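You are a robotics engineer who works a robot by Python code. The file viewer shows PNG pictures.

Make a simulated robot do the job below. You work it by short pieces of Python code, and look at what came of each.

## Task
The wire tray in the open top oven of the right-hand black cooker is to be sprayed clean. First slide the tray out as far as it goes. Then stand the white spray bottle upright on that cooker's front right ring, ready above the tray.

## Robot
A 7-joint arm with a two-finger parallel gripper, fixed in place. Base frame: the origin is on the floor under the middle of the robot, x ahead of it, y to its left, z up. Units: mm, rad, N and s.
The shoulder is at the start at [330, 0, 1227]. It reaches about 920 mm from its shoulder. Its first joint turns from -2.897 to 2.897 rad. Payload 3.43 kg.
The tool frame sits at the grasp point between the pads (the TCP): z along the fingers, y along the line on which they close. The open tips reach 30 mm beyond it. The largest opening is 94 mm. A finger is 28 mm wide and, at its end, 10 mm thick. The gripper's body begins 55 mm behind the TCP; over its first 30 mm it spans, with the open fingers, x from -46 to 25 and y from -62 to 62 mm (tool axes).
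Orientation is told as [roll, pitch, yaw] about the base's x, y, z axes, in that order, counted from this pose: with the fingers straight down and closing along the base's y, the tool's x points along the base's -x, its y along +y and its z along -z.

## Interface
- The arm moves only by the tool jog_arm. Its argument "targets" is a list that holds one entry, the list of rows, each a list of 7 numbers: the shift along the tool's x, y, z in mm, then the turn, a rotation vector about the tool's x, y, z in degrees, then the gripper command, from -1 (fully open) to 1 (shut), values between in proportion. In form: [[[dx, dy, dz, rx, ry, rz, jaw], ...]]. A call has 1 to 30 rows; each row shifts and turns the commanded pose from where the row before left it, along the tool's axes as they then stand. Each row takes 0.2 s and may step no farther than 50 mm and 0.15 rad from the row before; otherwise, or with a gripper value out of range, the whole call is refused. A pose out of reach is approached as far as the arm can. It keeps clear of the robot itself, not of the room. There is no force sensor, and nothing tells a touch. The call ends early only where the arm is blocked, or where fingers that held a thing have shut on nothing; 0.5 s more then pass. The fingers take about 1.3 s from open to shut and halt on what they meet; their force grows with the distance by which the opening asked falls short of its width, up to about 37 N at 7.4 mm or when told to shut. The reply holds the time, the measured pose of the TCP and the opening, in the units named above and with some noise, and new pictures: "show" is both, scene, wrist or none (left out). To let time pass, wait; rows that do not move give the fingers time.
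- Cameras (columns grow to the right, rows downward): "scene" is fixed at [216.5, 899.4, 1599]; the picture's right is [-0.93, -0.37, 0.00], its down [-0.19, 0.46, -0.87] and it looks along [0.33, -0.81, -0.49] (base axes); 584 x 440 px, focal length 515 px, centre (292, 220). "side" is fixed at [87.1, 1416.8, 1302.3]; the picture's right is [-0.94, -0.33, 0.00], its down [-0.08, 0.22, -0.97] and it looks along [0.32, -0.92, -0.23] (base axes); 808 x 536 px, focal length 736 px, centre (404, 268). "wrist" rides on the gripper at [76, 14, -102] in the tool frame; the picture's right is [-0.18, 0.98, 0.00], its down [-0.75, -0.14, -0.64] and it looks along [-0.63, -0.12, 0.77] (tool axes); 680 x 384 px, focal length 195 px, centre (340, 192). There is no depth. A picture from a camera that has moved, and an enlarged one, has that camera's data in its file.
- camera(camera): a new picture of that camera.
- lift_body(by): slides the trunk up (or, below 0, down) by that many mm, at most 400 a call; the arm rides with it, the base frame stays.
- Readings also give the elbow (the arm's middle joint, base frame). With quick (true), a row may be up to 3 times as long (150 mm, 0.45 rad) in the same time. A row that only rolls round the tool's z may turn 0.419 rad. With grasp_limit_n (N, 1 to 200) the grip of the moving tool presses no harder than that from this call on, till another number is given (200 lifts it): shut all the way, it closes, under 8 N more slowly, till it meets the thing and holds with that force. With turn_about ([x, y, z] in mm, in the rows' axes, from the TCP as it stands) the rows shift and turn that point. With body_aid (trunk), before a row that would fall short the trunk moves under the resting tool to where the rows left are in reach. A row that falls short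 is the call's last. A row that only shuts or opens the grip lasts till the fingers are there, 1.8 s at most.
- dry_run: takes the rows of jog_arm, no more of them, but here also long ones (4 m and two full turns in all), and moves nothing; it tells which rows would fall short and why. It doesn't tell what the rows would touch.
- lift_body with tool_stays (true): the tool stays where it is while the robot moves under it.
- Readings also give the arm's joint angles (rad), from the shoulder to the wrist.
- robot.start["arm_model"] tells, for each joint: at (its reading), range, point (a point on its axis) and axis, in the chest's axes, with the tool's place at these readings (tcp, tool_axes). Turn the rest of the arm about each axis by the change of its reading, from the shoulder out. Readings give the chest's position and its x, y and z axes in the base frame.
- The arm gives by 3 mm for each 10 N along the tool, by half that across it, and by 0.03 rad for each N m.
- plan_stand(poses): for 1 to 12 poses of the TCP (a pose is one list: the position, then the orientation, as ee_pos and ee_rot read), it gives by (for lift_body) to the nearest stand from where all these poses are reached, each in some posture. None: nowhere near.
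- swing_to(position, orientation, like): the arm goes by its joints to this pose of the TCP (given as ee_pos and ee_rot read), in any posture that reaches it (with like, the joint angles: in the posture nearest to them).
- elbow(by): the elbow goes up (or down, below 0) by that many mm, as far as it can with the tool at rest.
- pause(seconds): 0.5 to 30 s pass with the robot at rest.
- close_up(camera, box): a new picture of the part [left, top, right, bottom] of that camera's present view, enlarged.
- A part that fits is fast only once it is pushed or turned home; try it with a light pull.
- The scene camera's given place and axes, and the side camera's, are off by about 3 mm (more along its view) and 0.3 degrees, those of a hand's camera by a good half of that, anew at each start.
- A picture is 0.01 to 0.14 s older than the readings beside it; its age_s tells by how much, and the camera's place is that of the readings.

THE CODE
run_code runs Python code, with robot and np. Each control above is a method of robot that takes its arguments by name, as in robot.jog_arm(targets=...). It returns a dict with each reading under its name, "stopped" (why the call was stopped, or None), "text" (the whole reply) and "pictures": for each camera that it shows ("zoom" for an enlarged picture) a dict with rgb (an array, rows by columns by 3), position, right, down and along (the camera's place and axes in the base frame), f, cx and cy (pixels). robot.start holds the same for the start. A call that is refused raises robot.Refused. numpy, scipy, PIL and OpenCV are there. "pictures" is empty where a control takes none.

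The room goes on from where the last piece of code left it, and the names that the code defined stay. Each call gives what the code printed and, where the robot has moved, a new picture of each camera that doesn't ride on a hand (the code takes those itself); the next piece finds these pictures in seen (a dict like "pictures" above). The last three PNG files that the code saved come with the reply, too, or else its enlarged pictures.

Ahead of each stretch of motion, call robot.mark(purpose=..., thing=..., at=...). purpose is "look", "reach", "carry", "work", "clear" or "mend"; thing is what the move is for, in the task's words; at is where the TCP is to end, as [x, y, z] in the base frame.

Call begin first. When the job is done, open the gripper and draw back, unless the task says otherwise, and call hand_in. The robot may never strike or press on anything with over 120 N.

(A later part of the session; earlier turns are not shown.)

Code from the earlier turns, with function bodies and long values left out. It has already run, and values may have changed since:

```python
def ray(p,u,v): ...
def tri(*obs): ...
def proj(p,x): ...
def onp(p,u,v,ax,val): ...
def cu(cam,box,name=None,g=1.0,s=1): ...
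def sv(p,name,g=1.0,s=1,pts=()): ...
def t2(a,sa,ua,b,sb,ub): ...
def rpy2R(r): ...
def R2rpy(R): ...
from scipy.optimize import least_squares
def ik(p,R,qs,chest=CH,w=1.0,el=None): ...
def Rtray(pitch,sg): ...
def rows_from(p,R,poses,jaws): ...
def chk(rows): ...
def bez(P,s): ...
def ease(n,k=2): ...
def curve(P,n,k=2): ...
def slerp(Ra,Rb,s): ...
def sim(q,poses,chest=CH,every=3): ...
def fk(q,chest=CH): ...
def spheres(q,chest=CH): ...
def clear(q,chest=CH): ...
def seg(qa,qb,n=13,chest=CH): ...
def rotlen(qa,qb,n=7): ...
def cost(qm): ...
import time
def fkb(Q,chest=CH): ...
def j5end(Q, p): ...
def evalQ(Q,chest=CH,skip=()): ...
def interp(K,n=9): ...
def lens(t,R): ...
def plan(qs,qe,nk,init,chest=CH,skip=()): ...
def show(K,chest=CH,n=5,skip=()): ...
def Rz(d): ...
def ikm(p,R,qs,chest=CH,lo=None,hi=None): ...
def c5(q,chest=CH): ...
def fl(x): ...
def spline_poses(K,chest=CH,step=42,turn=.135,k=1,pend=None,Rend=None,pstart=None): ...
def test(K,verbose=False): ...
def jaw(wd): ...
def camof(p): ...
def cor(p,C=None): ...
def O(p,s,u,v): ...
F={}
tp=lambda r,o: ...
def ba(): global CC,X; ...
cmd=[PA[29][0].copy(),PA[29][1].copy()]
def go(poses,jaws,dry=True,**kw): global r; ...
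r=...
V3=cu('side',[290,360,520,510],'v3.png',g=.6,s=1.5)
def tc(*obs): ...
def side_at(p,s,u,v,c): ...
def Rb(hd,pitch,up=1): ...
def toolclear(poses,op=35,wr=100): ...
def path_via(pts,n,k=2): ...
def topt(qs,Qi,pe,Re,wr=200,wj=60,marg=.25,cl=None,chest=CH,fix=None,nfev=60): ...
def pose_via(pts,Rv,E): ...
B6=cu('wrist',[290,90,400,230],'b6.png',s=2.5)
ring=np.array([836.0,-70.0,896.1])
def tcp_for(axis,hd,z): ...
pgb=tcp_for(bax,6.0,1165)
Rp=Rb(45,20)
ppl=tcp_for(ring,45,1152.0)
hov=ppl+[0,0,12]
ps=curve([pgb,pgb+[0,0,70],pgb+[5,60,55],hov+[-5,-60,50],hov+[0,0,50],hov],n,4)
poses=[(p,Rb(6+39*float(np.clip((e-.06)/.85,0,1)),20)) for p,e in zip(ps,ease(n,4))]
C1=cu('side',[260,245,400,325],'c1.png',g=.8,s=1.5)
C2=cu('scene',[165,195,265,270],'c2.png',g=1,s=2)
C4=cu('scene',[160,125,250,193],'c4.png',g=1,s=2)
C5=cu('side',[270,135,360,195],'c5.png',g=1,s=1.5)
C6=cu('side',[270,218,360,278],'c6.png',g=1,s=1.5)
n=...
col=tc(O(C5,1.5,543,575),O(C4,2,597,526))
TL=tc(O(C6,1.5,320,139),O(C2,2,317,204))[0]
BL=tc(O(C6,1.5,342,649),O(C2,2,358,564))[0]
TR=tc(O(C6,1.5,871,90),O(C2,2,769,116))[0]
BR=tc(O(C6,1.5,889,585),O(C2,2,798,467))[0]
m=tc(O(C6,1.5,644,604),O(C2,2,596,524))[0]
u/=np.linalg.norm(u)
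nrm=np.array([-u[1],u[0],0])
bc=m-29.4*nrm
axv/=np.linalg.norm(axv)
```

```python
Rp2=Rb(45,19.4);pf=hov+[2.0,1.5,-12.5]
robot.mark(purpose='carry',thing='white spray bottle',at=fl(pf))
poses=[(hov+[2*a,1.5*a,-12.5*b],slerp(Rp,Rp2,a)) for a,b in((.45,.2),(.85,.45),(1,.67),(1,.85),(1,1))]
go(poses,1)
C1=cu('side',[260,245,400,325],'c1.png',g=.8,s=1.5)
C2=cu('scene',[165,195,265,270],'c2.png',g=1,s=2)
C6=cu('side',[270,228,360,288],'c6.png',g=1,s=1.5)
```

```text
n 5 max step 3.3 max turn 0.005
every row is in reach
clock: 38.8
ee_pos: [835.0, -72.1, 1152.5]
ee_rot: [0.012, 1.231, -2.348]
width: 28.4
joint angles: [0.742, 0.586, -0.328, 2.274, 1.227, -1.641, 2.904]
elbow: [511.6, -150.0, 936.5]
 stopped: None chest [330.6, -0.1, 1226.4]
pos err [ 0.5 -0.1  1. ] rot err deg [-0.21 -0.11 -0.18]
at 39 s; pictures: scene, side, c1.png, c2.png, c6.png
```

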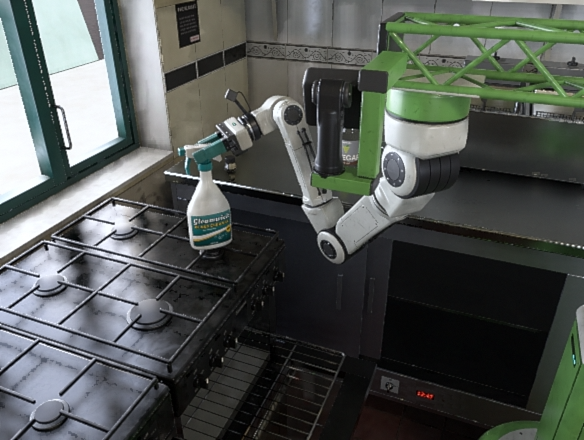

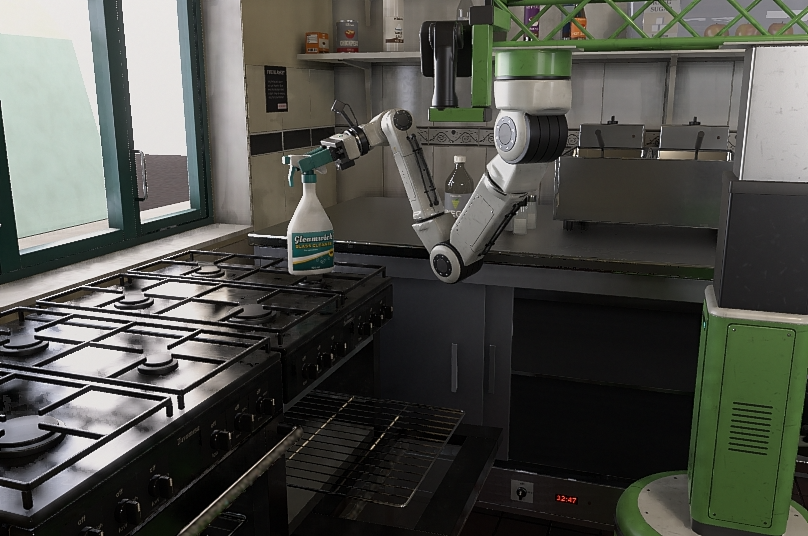

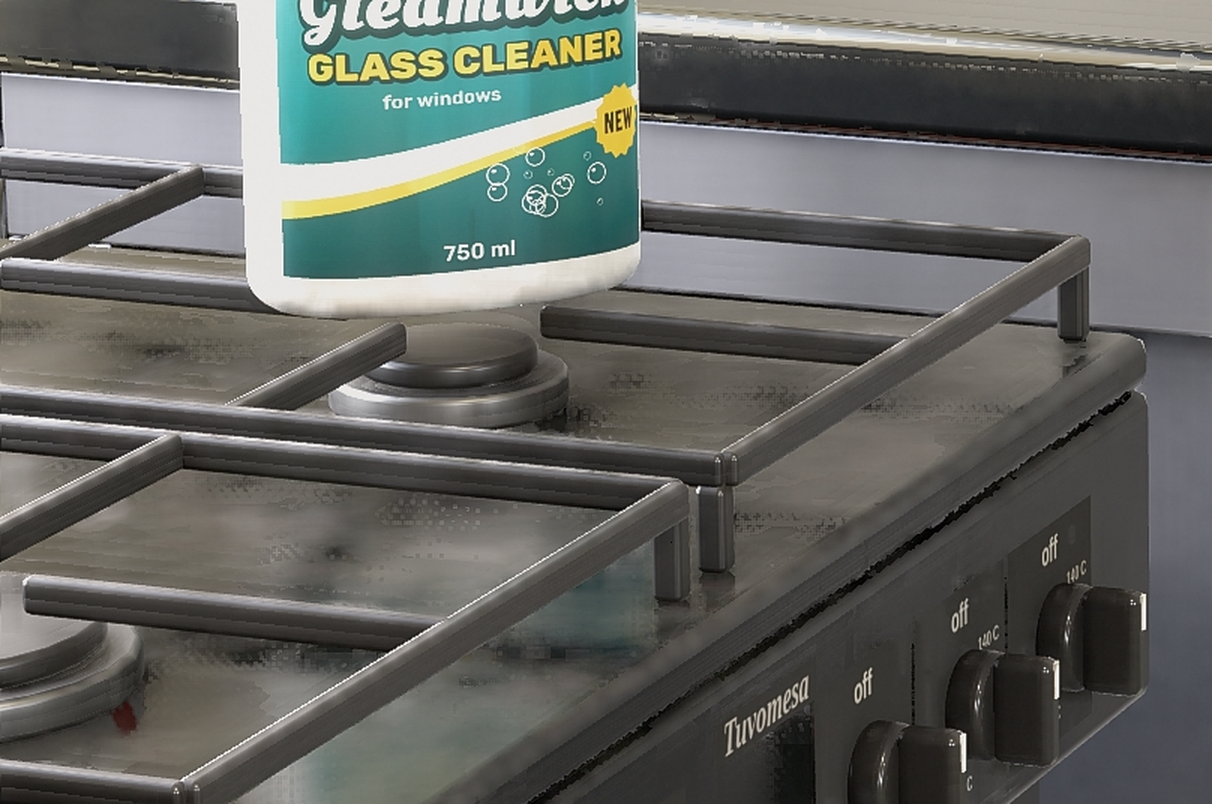

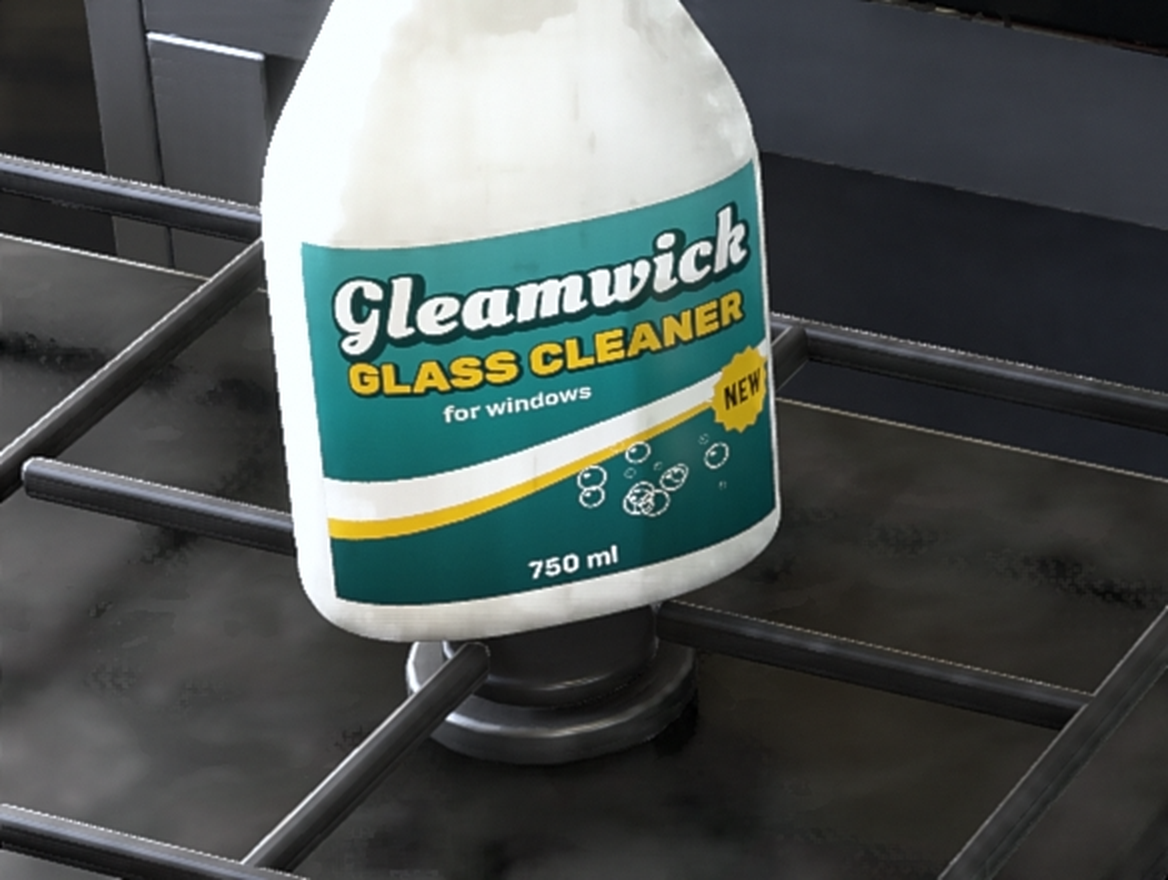

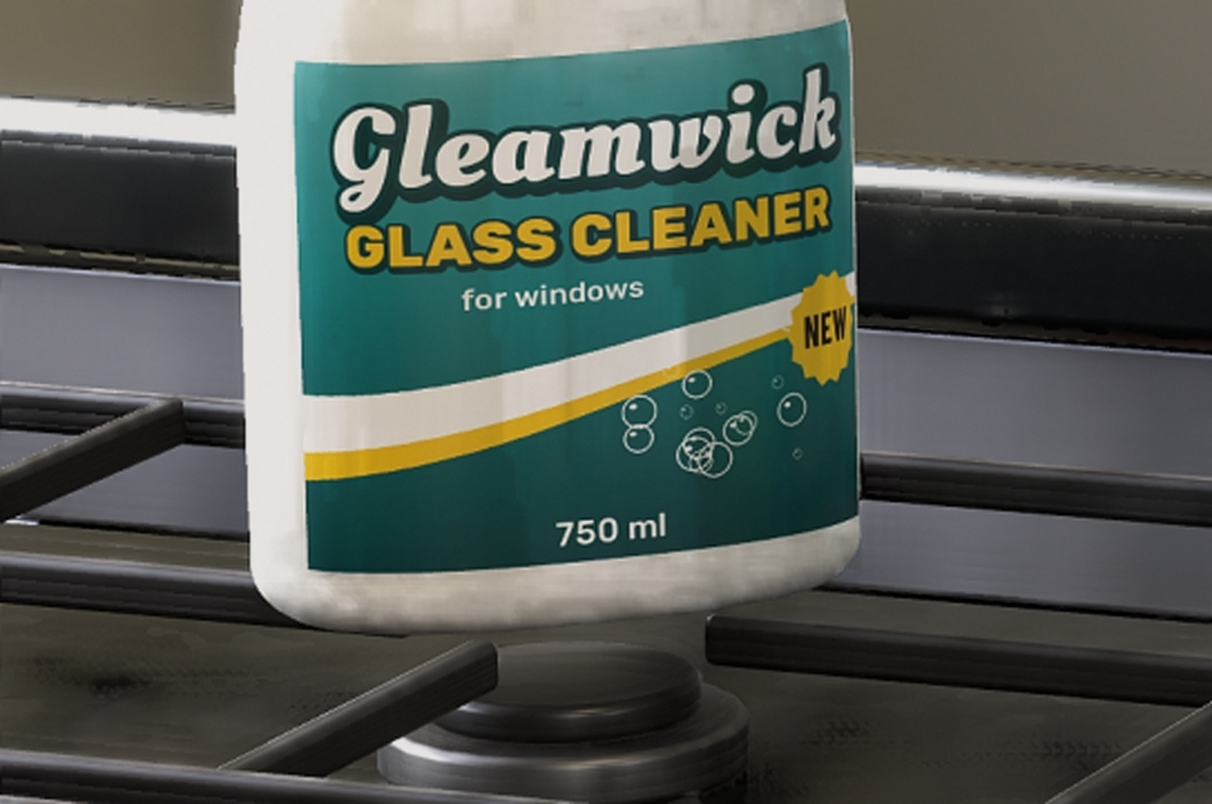

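```python
TL=tc(O(C6,1.5,295,61),O(C2,2,301,241))[0];BL=tc(O(C6,1.5,309,570),O(C2,2,337,599))[0];TR=tc(O(C6,1.5,846,20),O(C2,2,752,159))[0];BR=tc(O(C6,1.5,857,515),O(C2,2,776,509))[0]
m=tc(O(C6,1.5,611,529),O(C2,2,574,562))[0];print(TL,BL,TR,BR,m)
u=(TL+BL-TR-BR);u/=np.linalg.norm(u);nrm=np.array([-u[1],u[0],0]);bc=m-29.4*nrm;print(bc,np.degrees(np.arctan2(u[1],u[0])))
E1=cu('side',[282,255,342,295],'e1.png',g=.7,s=1.5)
E2=cu('scene',[185,226,239,266],'e2.png',g=.8,s=2)
E3=cu('wrist',[260,40,440,250],'e3.png',s=2)
print(E1['f'],E2['f'])
```

```text
[861.  -27.6 996.9] [860.6 -25.8 910.1] [791.9 -96.2 996.2] [791.  -94.7 909.8] [816.7 -51.4 915. ]
[837.398 -72.279 915.   ] 44.751069866729225
9866.7 5568.2
at 39 s; pictures: e1.png, e2.png, e3.png
```

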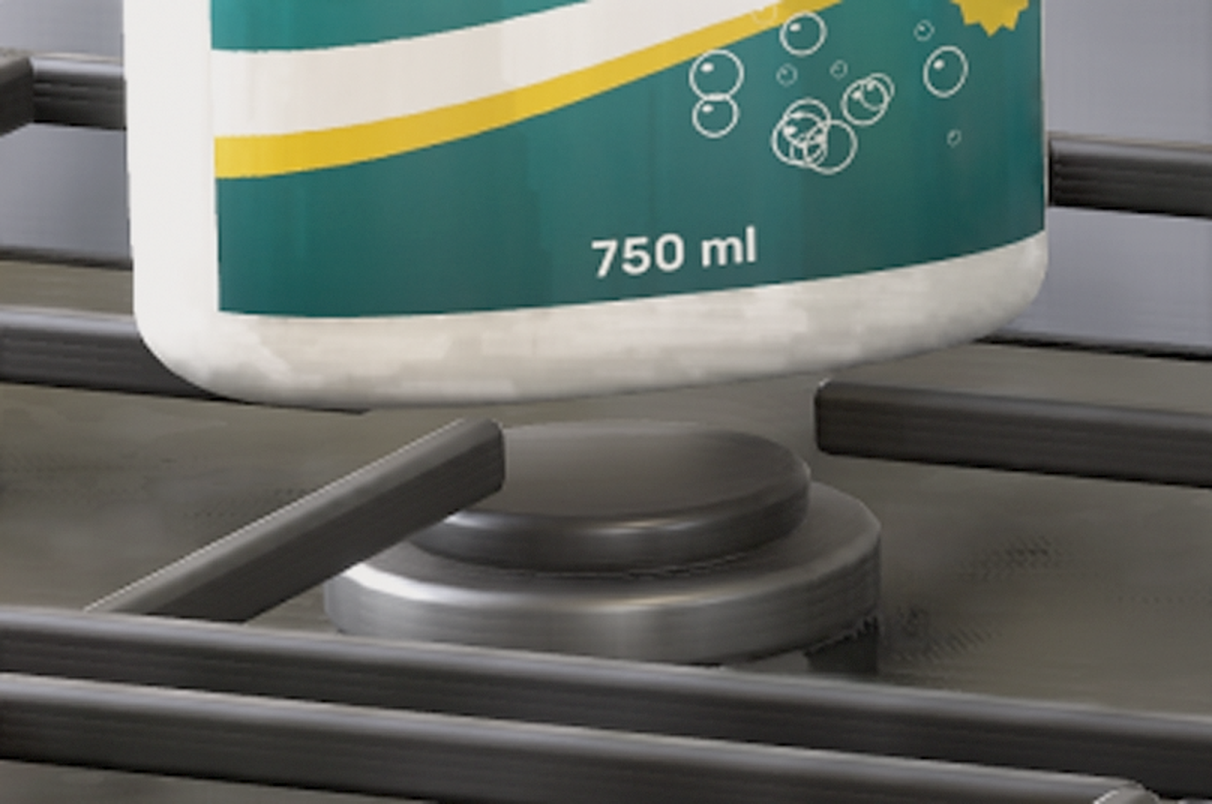

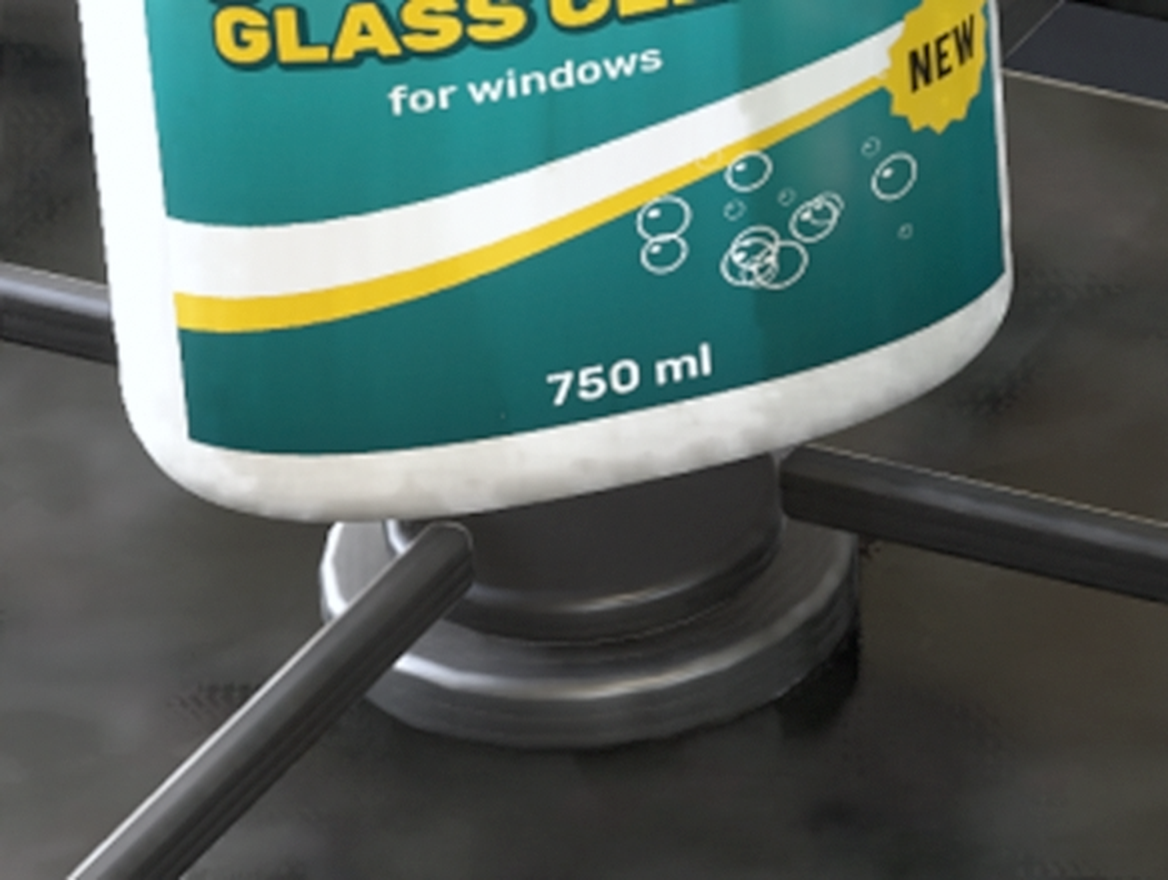

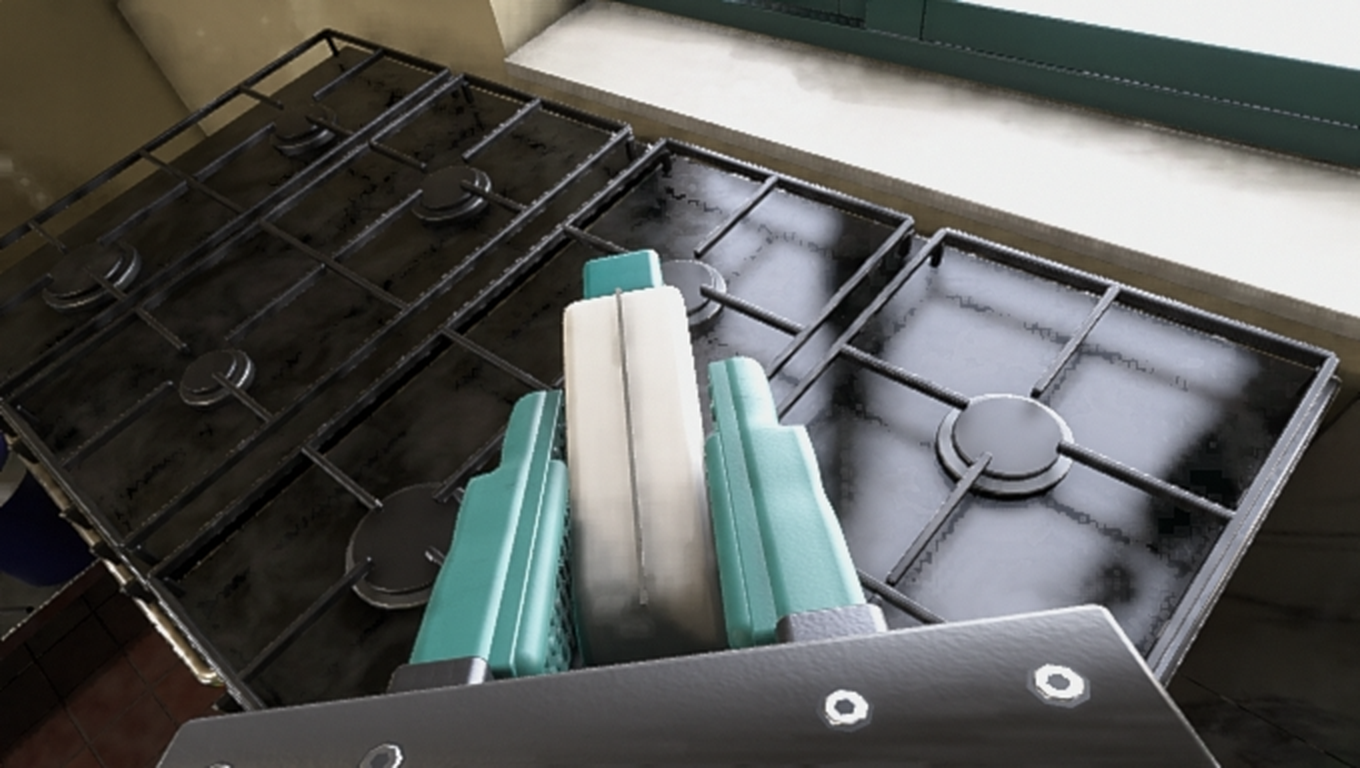

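```python
import cv2
from scipy.ndimage import map_coordinates, gaussian_filter
def refine(p,s,pts,L=6):
    g=gaussian_filter(p['rgb'].astype(float).mean(2),.8);pts=np.array(pts,float)/s;out=[]
    for i,x in enumerate(pts):
        t=pts[min(i+1,len(pts)-1)]-pts[max(i-1,0)];t/=np.linalg.norm(t);n=np.array([-t[1],t[0]])
        ss=np.arange(-L,L+.01,.25);v=map_coordinates(g,[(x[1]-.5)+ss*n[1],(x[0]-.5)+ss*n[0]],order=1)
        dv=-np.gradient(v);k=np.argmax(dv);wt=np.maximum(dv-.5*dv[k],0);out.append((x+n*(wt@ss/wt.sum()),n))
    return out
S1=refine(E1,1.5,[(124,30),(127,130),(131,230),(135,305),(147,345),(180,380),(240,399),(400,408),(480,406),(560,400),(640,394),(720,386),(800,376),(880,363),(960,345),(1005,325),(1038,292),(1047,255)])
S2=refine(E2,2,[(82,30),(97,170),(118,380),(130,435),(160,472),(205,500),(260,517),(310,522),(520,505),(600,492),(680,476),(740,462),(840,433),(900,407),(950,379),(990,342),(1008,305),(1012,260)])
th=np.linspace(0,2*np.pi,360,endpoint=False)
def shape(x,mode):
    cx,cy,z0,a,b,n,rh,rv,hd=x;P=[]
    for ph,z in [(p,None) for p in np.linspace(0,np.pi/2,10)]+[(np.pi/2,z) for z in np.arange(12,70,2.)]:
        ins=rh*(1-np.sin(ph));zz=rv*(1-np.cos(ph)) if z is None else z
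        A=a-ins;B=b-ins if mode==0 else b*A/a
        rr=(np.abs(np.cos(th)/A)**n+np.abs(np.sin(th)/B)**n)**(-1/n)
        P.append(np.c_[rr*np.cos(th),rr*np.sin(th),np.full(len(th),zz)])
    return np.concatenate(P)@Rz(hd).T+[cx,cy,z0]
def projN(p,P):
    d=P-p['position'];z=d@p['along'];return np.c_[p['cx']+p['f']*(d@p['right'])/z,p['cy']+p['f']*(d@p['down'])/z]
from scipy.spatial import ConvexHull
def resid(x,mode,views,lab):
    out=[]
    for p,S in views:
        c=cor(p);H=ConvexHull(projN(c,shape(x,mode))).equations;mm=((np.array(x[:3])-c['position'])@c['along'])/c['f']
        out+=[(H[:,:2]@s[0]+H[:,2]).max()*mm/.15 for s in S]
    for P in lab:
        l=Rz(x[8]).T@(P-x[:3]);out.append(((abs(l[0]/x[3])**x[5]+abs(l[1]/x[4])**x[5])**(1/x[5])-1)*np.hypot(l[0],l[1])/.5)
    out.append((x[8]-44.9)/.3);out.append((Rz(x[8]).T@(lab[0]-x[:3]))[0]/.4)
    return np.array(out)
for mode in (0,1):
    s=least_squares(resid,[837.4,-72.3,898,53,29.4,2.8,6,7,45],args=(mode,[(E1,S1),(E2,S2)],[m,BL,BR]),diff_step=1e-5)
    print(mode,s.x.round(2),np.sqrt(np.mean(s.fun**2)).round(2),np.sqrt(np.diag(np.linalg.inv(s.jac.T@s.jac))).round(2))
print([tc(*F[n][:2])[0] for n in('pb','pf','pl','pr')])
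print(tc(O(E1,1.5,483,420),O(E2,2,450,524)),tc(O(E1,1.5,822,383),O(E2,2,797,452)))
```

```text
0 [837.06 -71.84 899.    52.93  30.71   2.48   4.66   7.59  44.65] 0.94 [0.19 0.3  0.12 0.1  0.31 0.04 0.48 0.64 0.2 ]
1 [836.92 -71.65 899.12  52.98  29.36   2.52   4.98   7.44  44.61] 0.8 [0.21 0.31 0.1  0.1  0.38 0.04 0.49 0.66 0.21]
[array([864.8, -70.2, 896.5]), array([807. , -69.4, 896.4]), array([835.5, -39.9, 896.3]), array([835.2, -97.6, 896.6])]
(array([835.6, -40. , 896.5]), [0.1, 0.1]) (array([806.8, -69.6, 896.1]), [0.7, 0.7])
at 39 s; pictures: none, as the robot has not moved
```

```python
pf2=pf+[-1.3,2.2,-4.0]
robot.mark(purpose='carry',thing='white spray bottle',at=fl(pf2))
go([(pf+[-1.3,2.2,-.8],Rp2),(pf+[-1.3,2.2,-2.4],Rp2),(pf2,Rp2)],1)
E1b=cu('side',[282,255,342,295],'e1.png',g=.7,s=1.5)
E2b=cu('scene',[185,226,239,266],'e2.png',g=.8,s=2)
def track(pa,pb,s,u,v,w=45,h=18):
    u=int(round(u/s));v=int(round(v/s));A=pa['rgb'].mean(2).astype(np.float32);B=pb['rgb'].mean(2).astype(np.float32)
    M=cv2.matchTemplate(B,A[v-h:v+h,u-w:u+w],cv2.TM_CCOEFF_NORMED);y,x=np.unravel_index(M.argmax(),M.shape)
    sub=lambda a,b,c:.5*(a-c)/(a-2*b+c)
    return (pa,u,v),(pb,x+w+sub(*M[y,x-1:x+2]),y+h+sub(*M[y-1:y+2,x]))
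def basenow(Ea,Eb):
    a0,a1=track(E1,Ea,1.5,675,252,60,20);b0,b1=track(E2,Eb,2,630,376)
    d=tc(a1,b1)[0]-tc(a0,b0)[0];c=np.array([837,-71.75,899.05])+d;off=c-[835.6,-69.3,896.45];print('base',c,'offset along/across/up',(Rz(45).T@off).round(1))
basenow(E1b,E2b)
```

```text
n 3 max step 2.7 max turn 0.0
every row is in reach
clock: 39.4
ee_pos: [833.1, -71.0, 1152.0]
ee_rot: [0.039, 1.231, -2.321]
width: 28.4
joint angles: [0.74, 0.581, -0.332, 2.285, 1.218, -1.641, 2.901]
elbow: [511.7, -146.5, 940.8]
 stopped: None chest [330.3, -0.2, 1226.6]
pos err [-0.1 -1.2  4.5] rot err deg [-0.57 -0.49 -0.09]
base [836.9  -71.55 898.65] offset along/across/up [-0.7 -2.5  2.2]
at 39 s; pictures: scene, side, e1.png, e2.png
```

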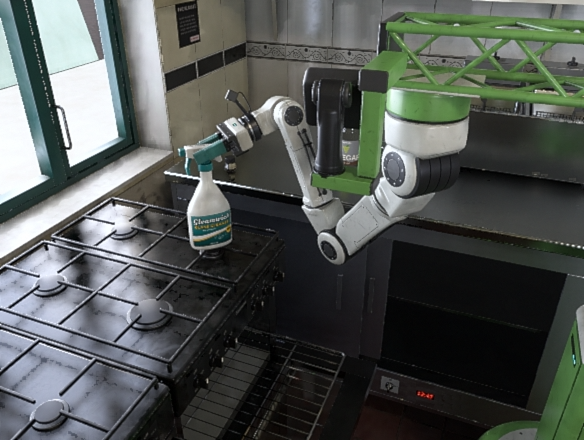

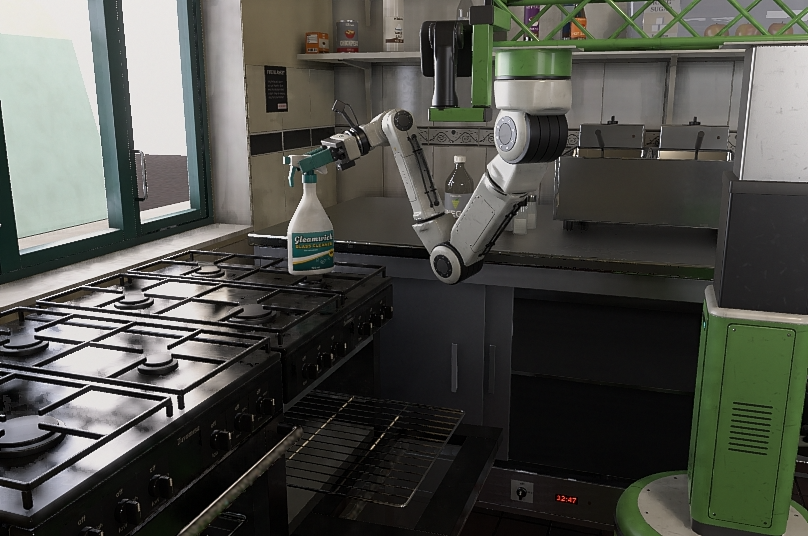

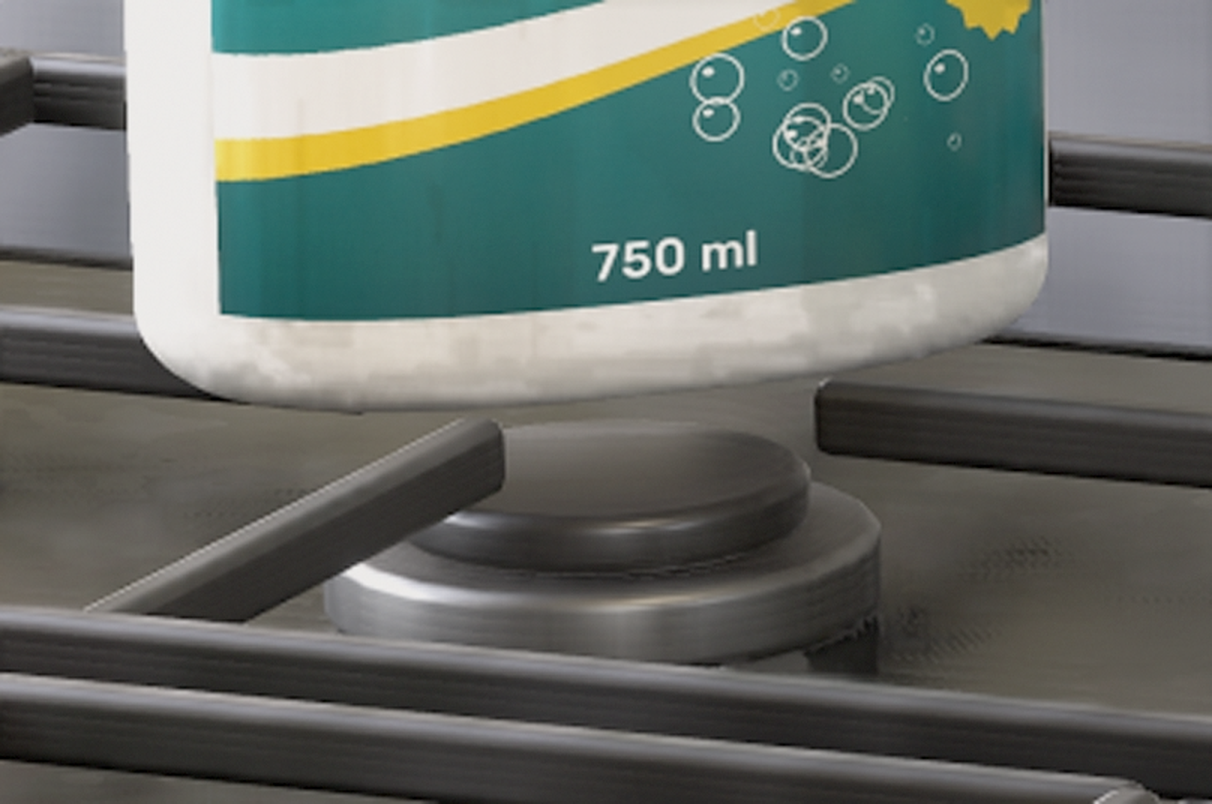

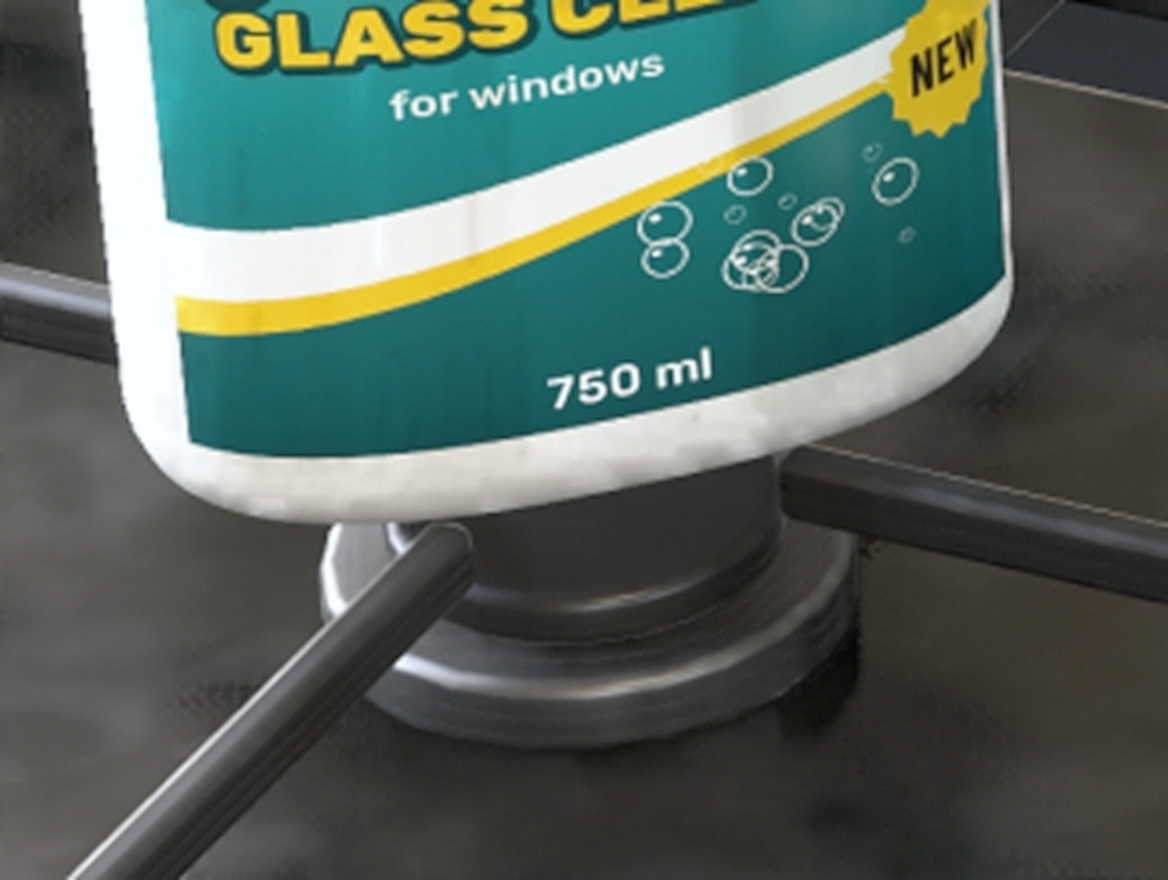

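```python
pn=pf+[0,0,0.3]
robot.mark(purpose='clear',thing='white spray bottle',at=fl(pn))
go([(pn,Rp2),(pn,Rp2)],[1,jaw(46)],dry=False)
E1c=cu('side',[282,255,342,295]);E2c=cu('scene',[185,226,239,266]);basenow(E1c,E2c)
E3=cu('wrist',[260,40,440,250],'e3.png',s=2)
C3=cu('side',[220,140,440,300],'c3.png',g=.8,s=1.5)
C4=cu('scene',[160,125,250,193],'c4.png',g=1,s=2)
```

```text
n 2 max step 5.0 max turn 0.0
clock: 40.4
ee_pos: [834.0, -72.6, 1152.3]
ee_rot: [-0.003, 1.234, -2.361]
width: 46.6
joint angles: [0.738, 0.583, -0.326, 2.274, 1.225, -1.639, 2.906]
elbow: [511.6, -149.4, 938.2]
 stopped: None chest [330.5, -0.1, 1226.3]
pos err [-0.5 -0.6  0.5] rot err deg [ 0.11 -0.03 -0.11]
base [837.   -71.55 898.55] offset along/across/up [-0.6 -2.6  2.1]
at 40 s; pictures: scene, side, e3.png, c3.png, c4.png
```

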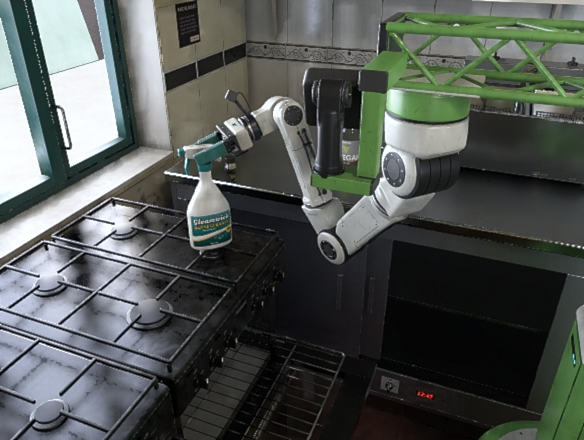

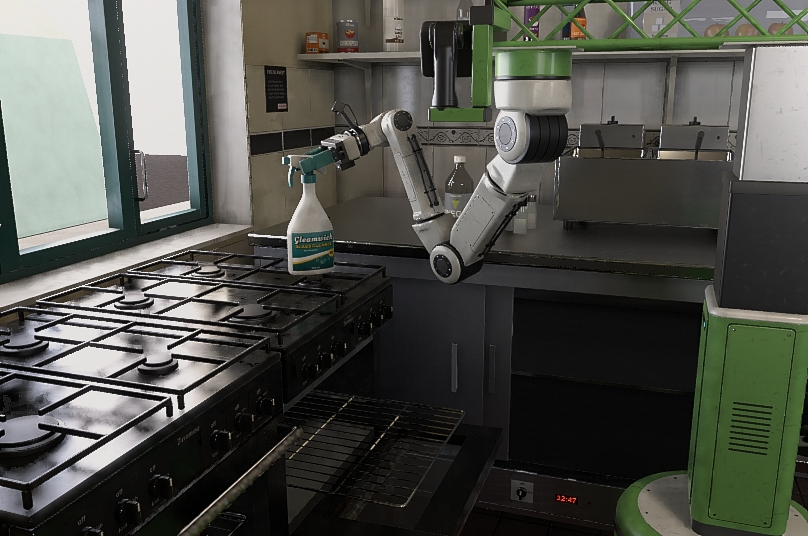

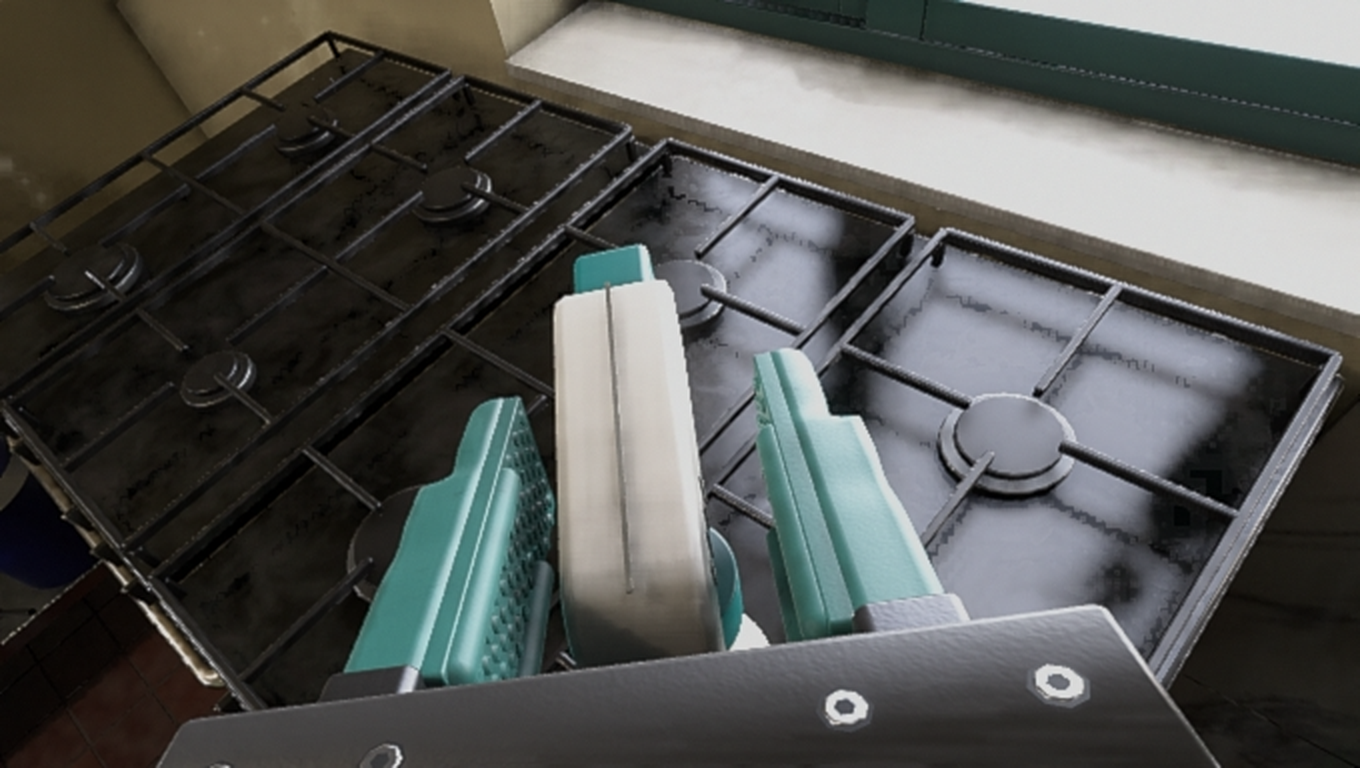

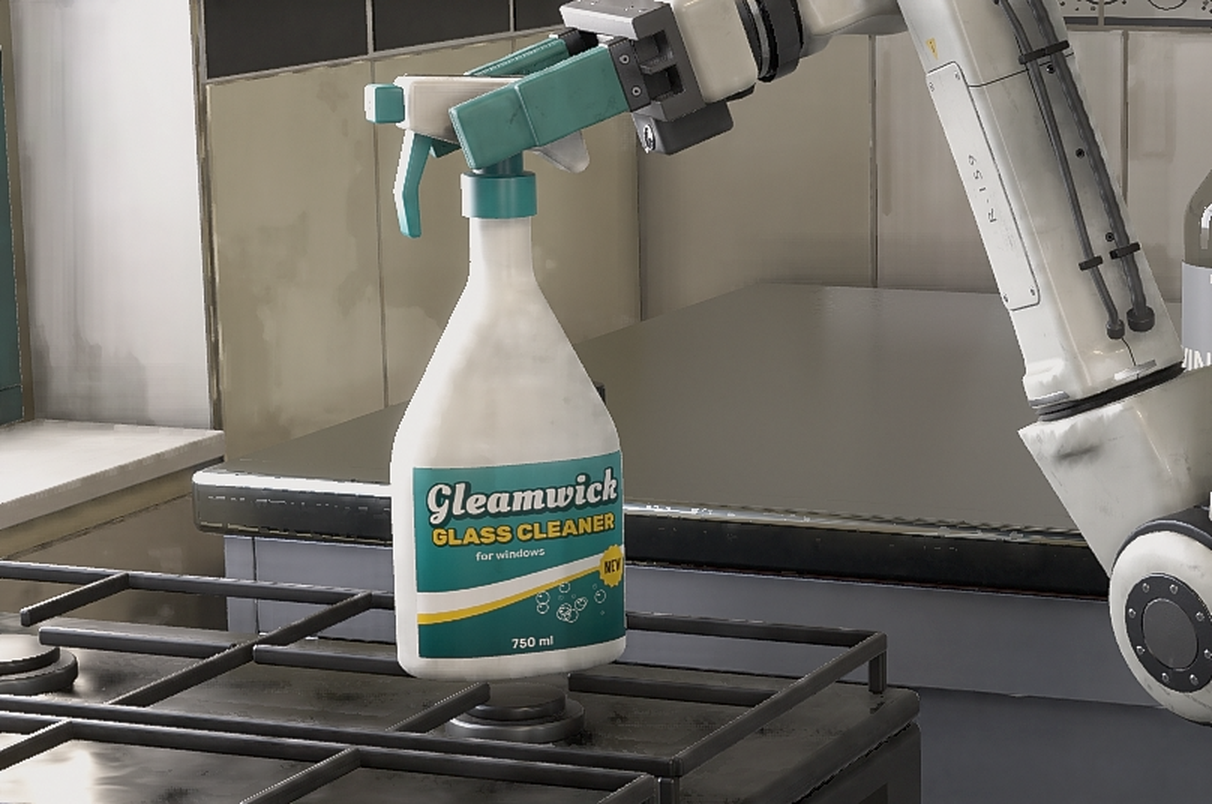

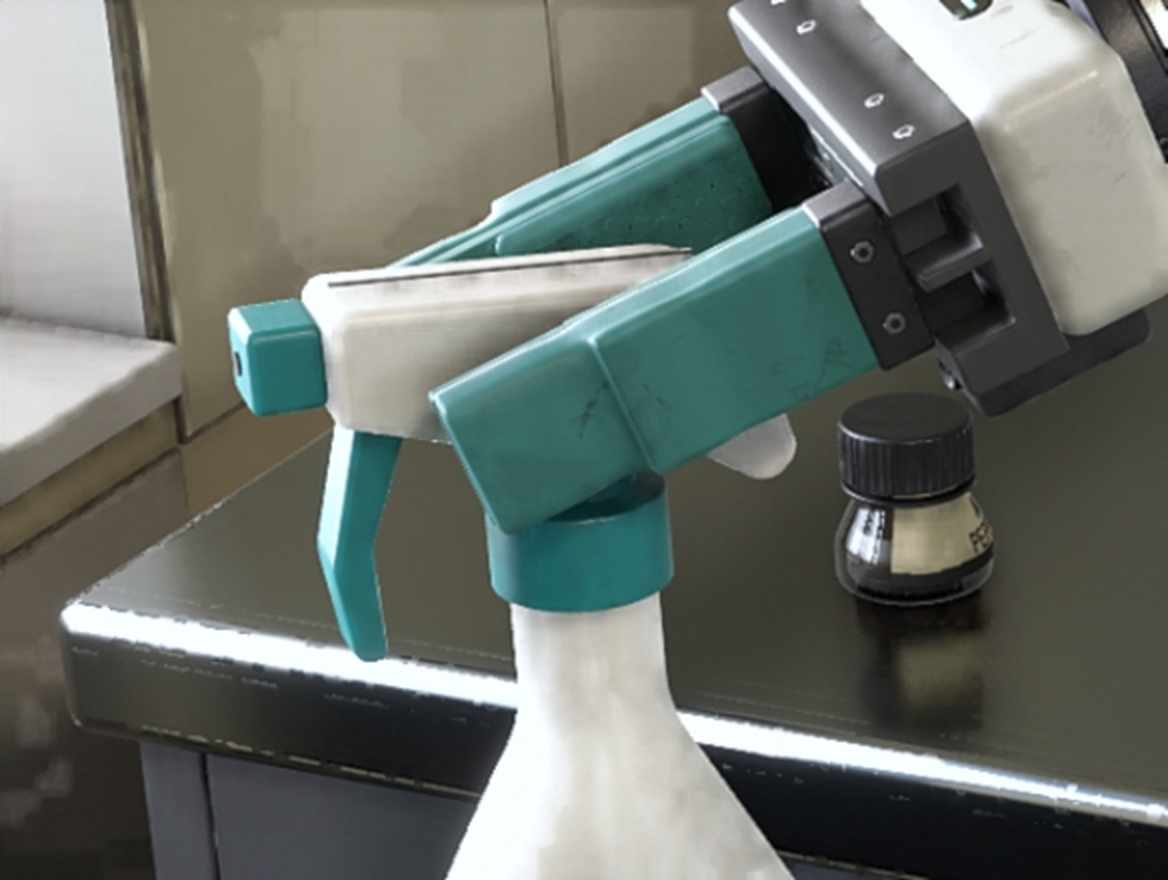

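```python
pe=pn-170*Rp2[:,2]+[0,0,10]
poses=[(pn+(pe-pn)*e,Rp2) for e in ease(10,3)]
robot.mark(purpose='clear',thing='white spray bottle',at=fl(pe))
go(poses,-1)
time.sleep(2)
E1d=cu('side',[282,255,342,295]);E2d=cu('scene',[185,226,239,266]);basenow(E1d,E2d)
C3=cu('side',[220,140,460,400],'c3.png',g=.7,s=1.5)
V5=cu('side',[290,360,520,510],'v5.png',g=.6,s=1.5)
W9=robot.camera(camera='wrist')['pictures']['wrist'];sv(W9,'w9.png',.7,2)
a0,a1=track(V3,V5,1.5,890,285,30,18);print('tray shift px',a1[1]-a0[1],a1[2]-a0[2])
```

```text
n 10 max step 24.8 max turn 0.0
every row is in reach
clock: 43.2
ee_pos: [722.4, -186.5, 1219.2]
ee_rot: [-0.003, 1.234, -2.361]
width: 93.7
joint angles: [1.197, 0.75, -0.319, 2.311, 1.721, -1.712, 2.998]
elbow: [444.6, -254.0, 979.4]
 stopped: None chest [330.5, -0.2, 1226.4]
pos err [ 1.3 -1.1  0.9] rot err deg [ 0.11 -0.03 -0.11]
base [836.9  -71.55 898.55] offset along/across/up [-0.7 -2.5  2.1]
tray shift px 0.04332200437784195 -0.0030012200586497784
at 43 s; pictures: scene, side, c3.png, v5.png, w9.png
```

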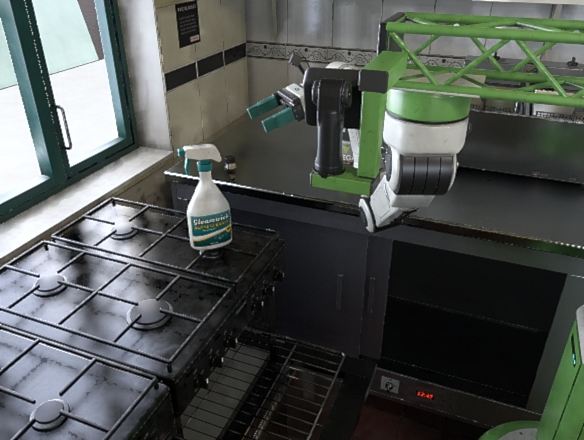

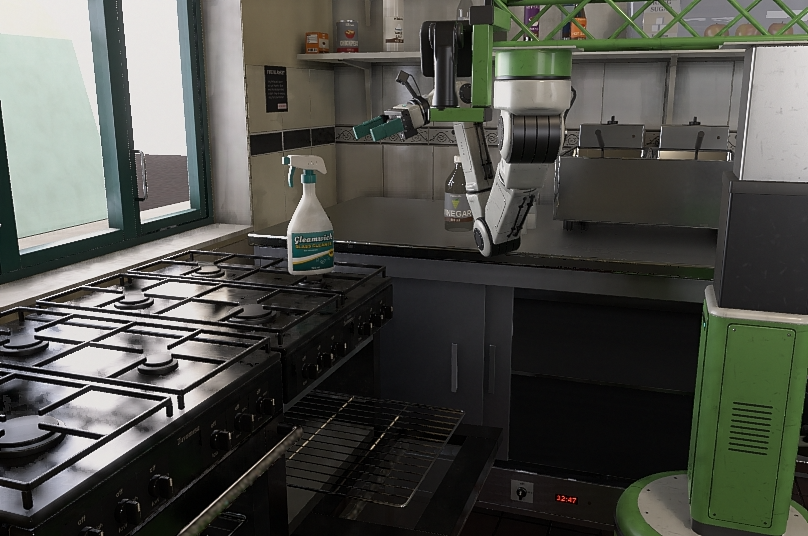

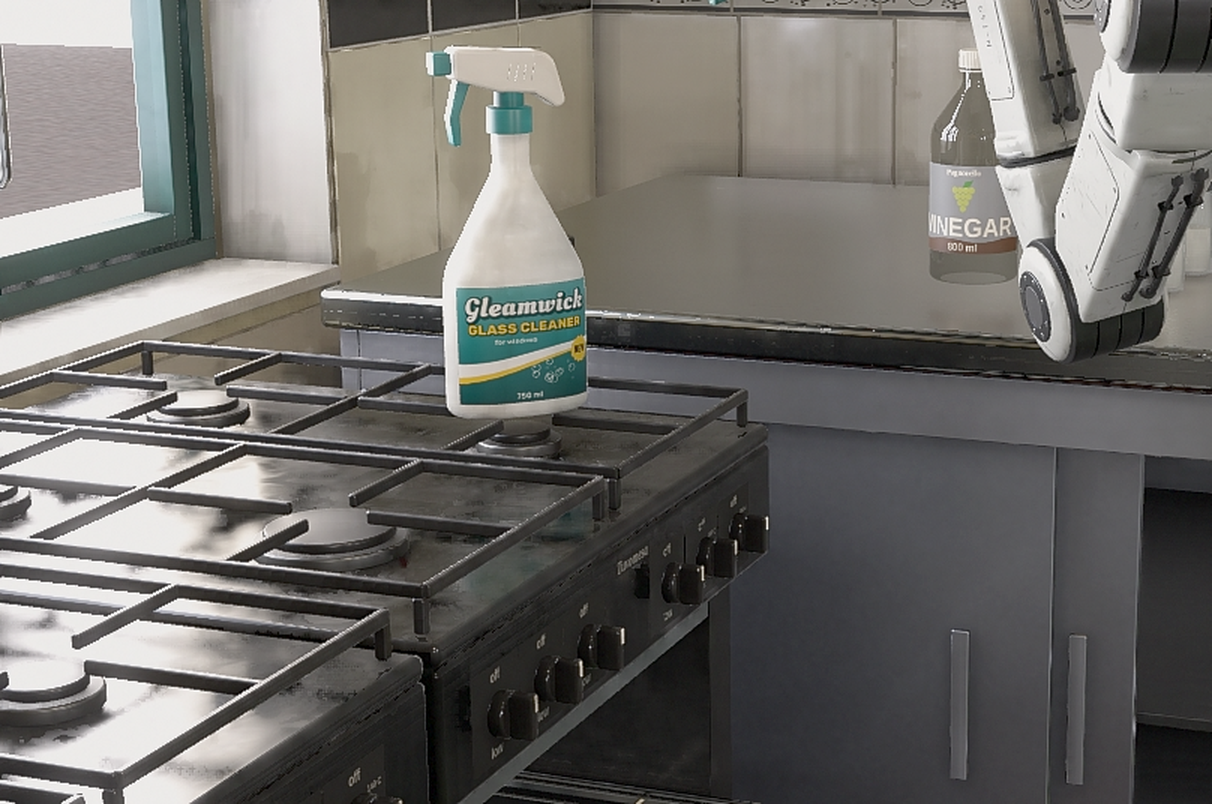

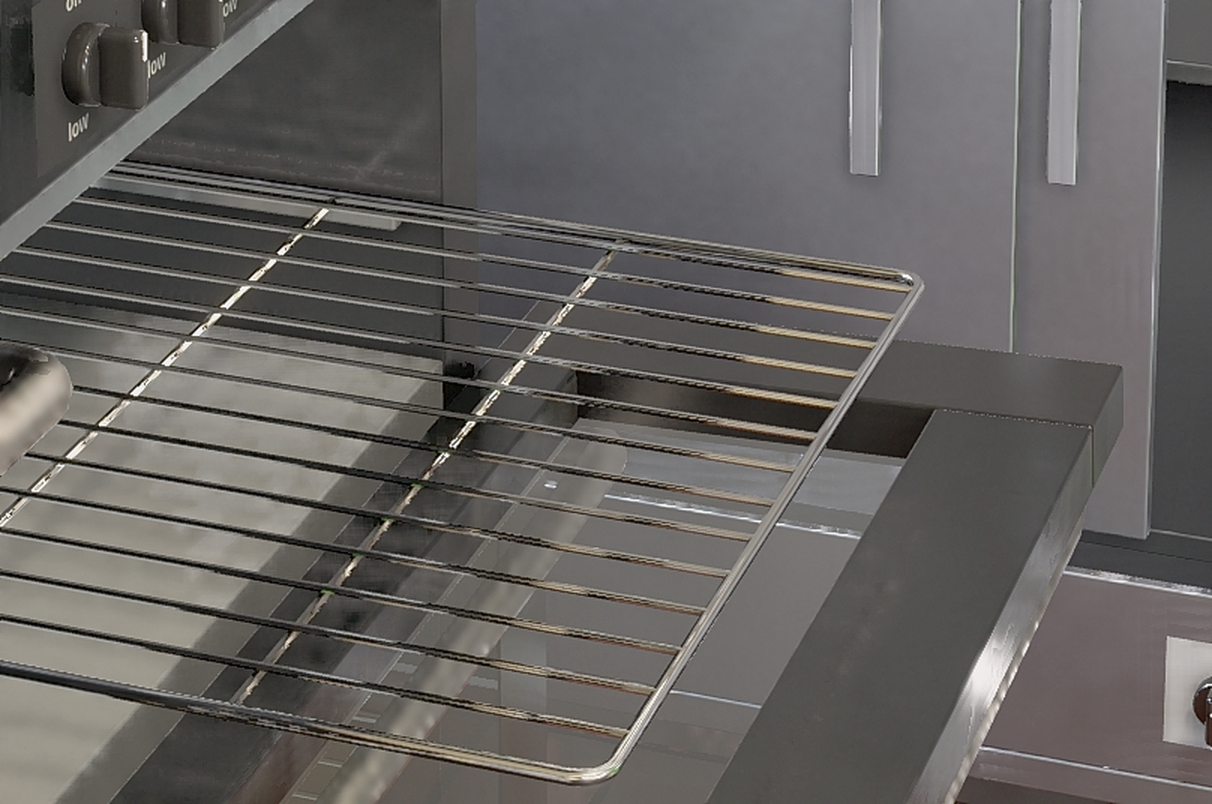

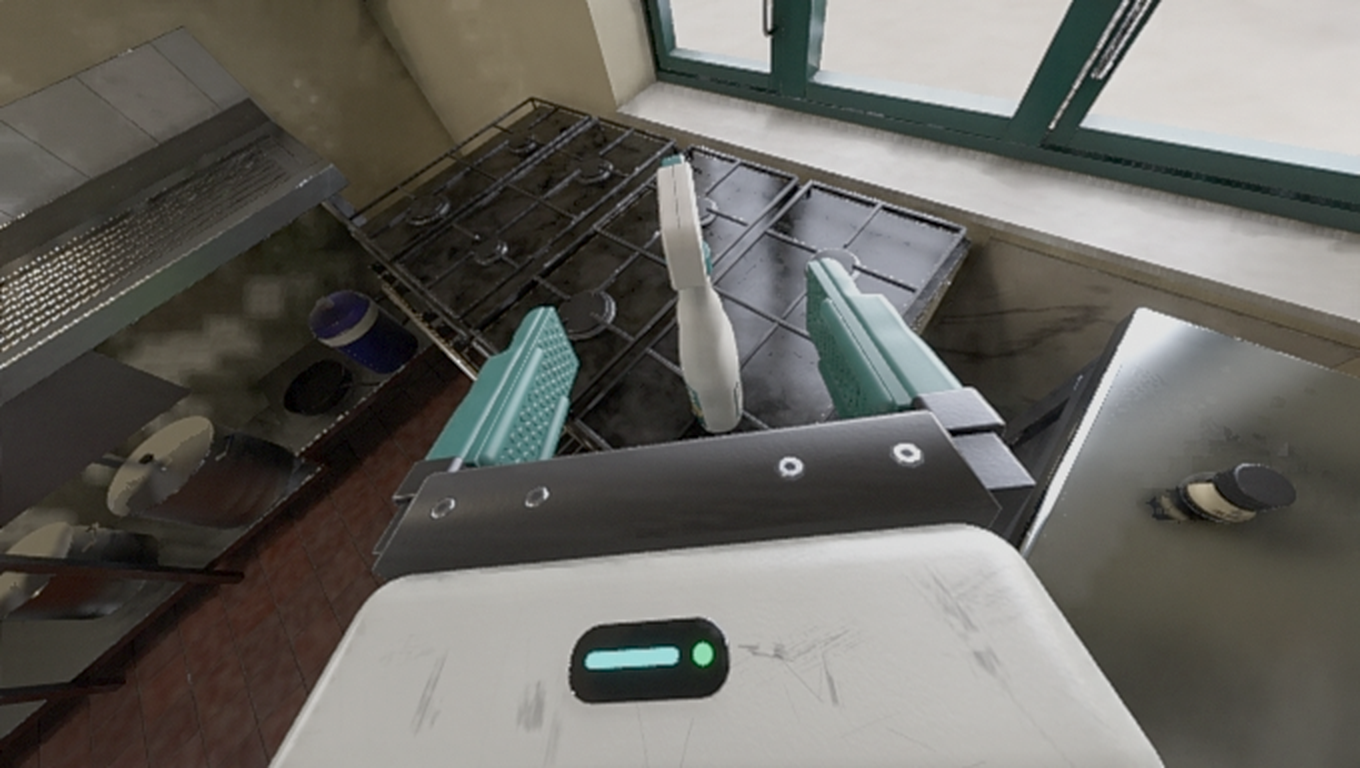

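Request:
hand_in()

```text
Handed in.
```

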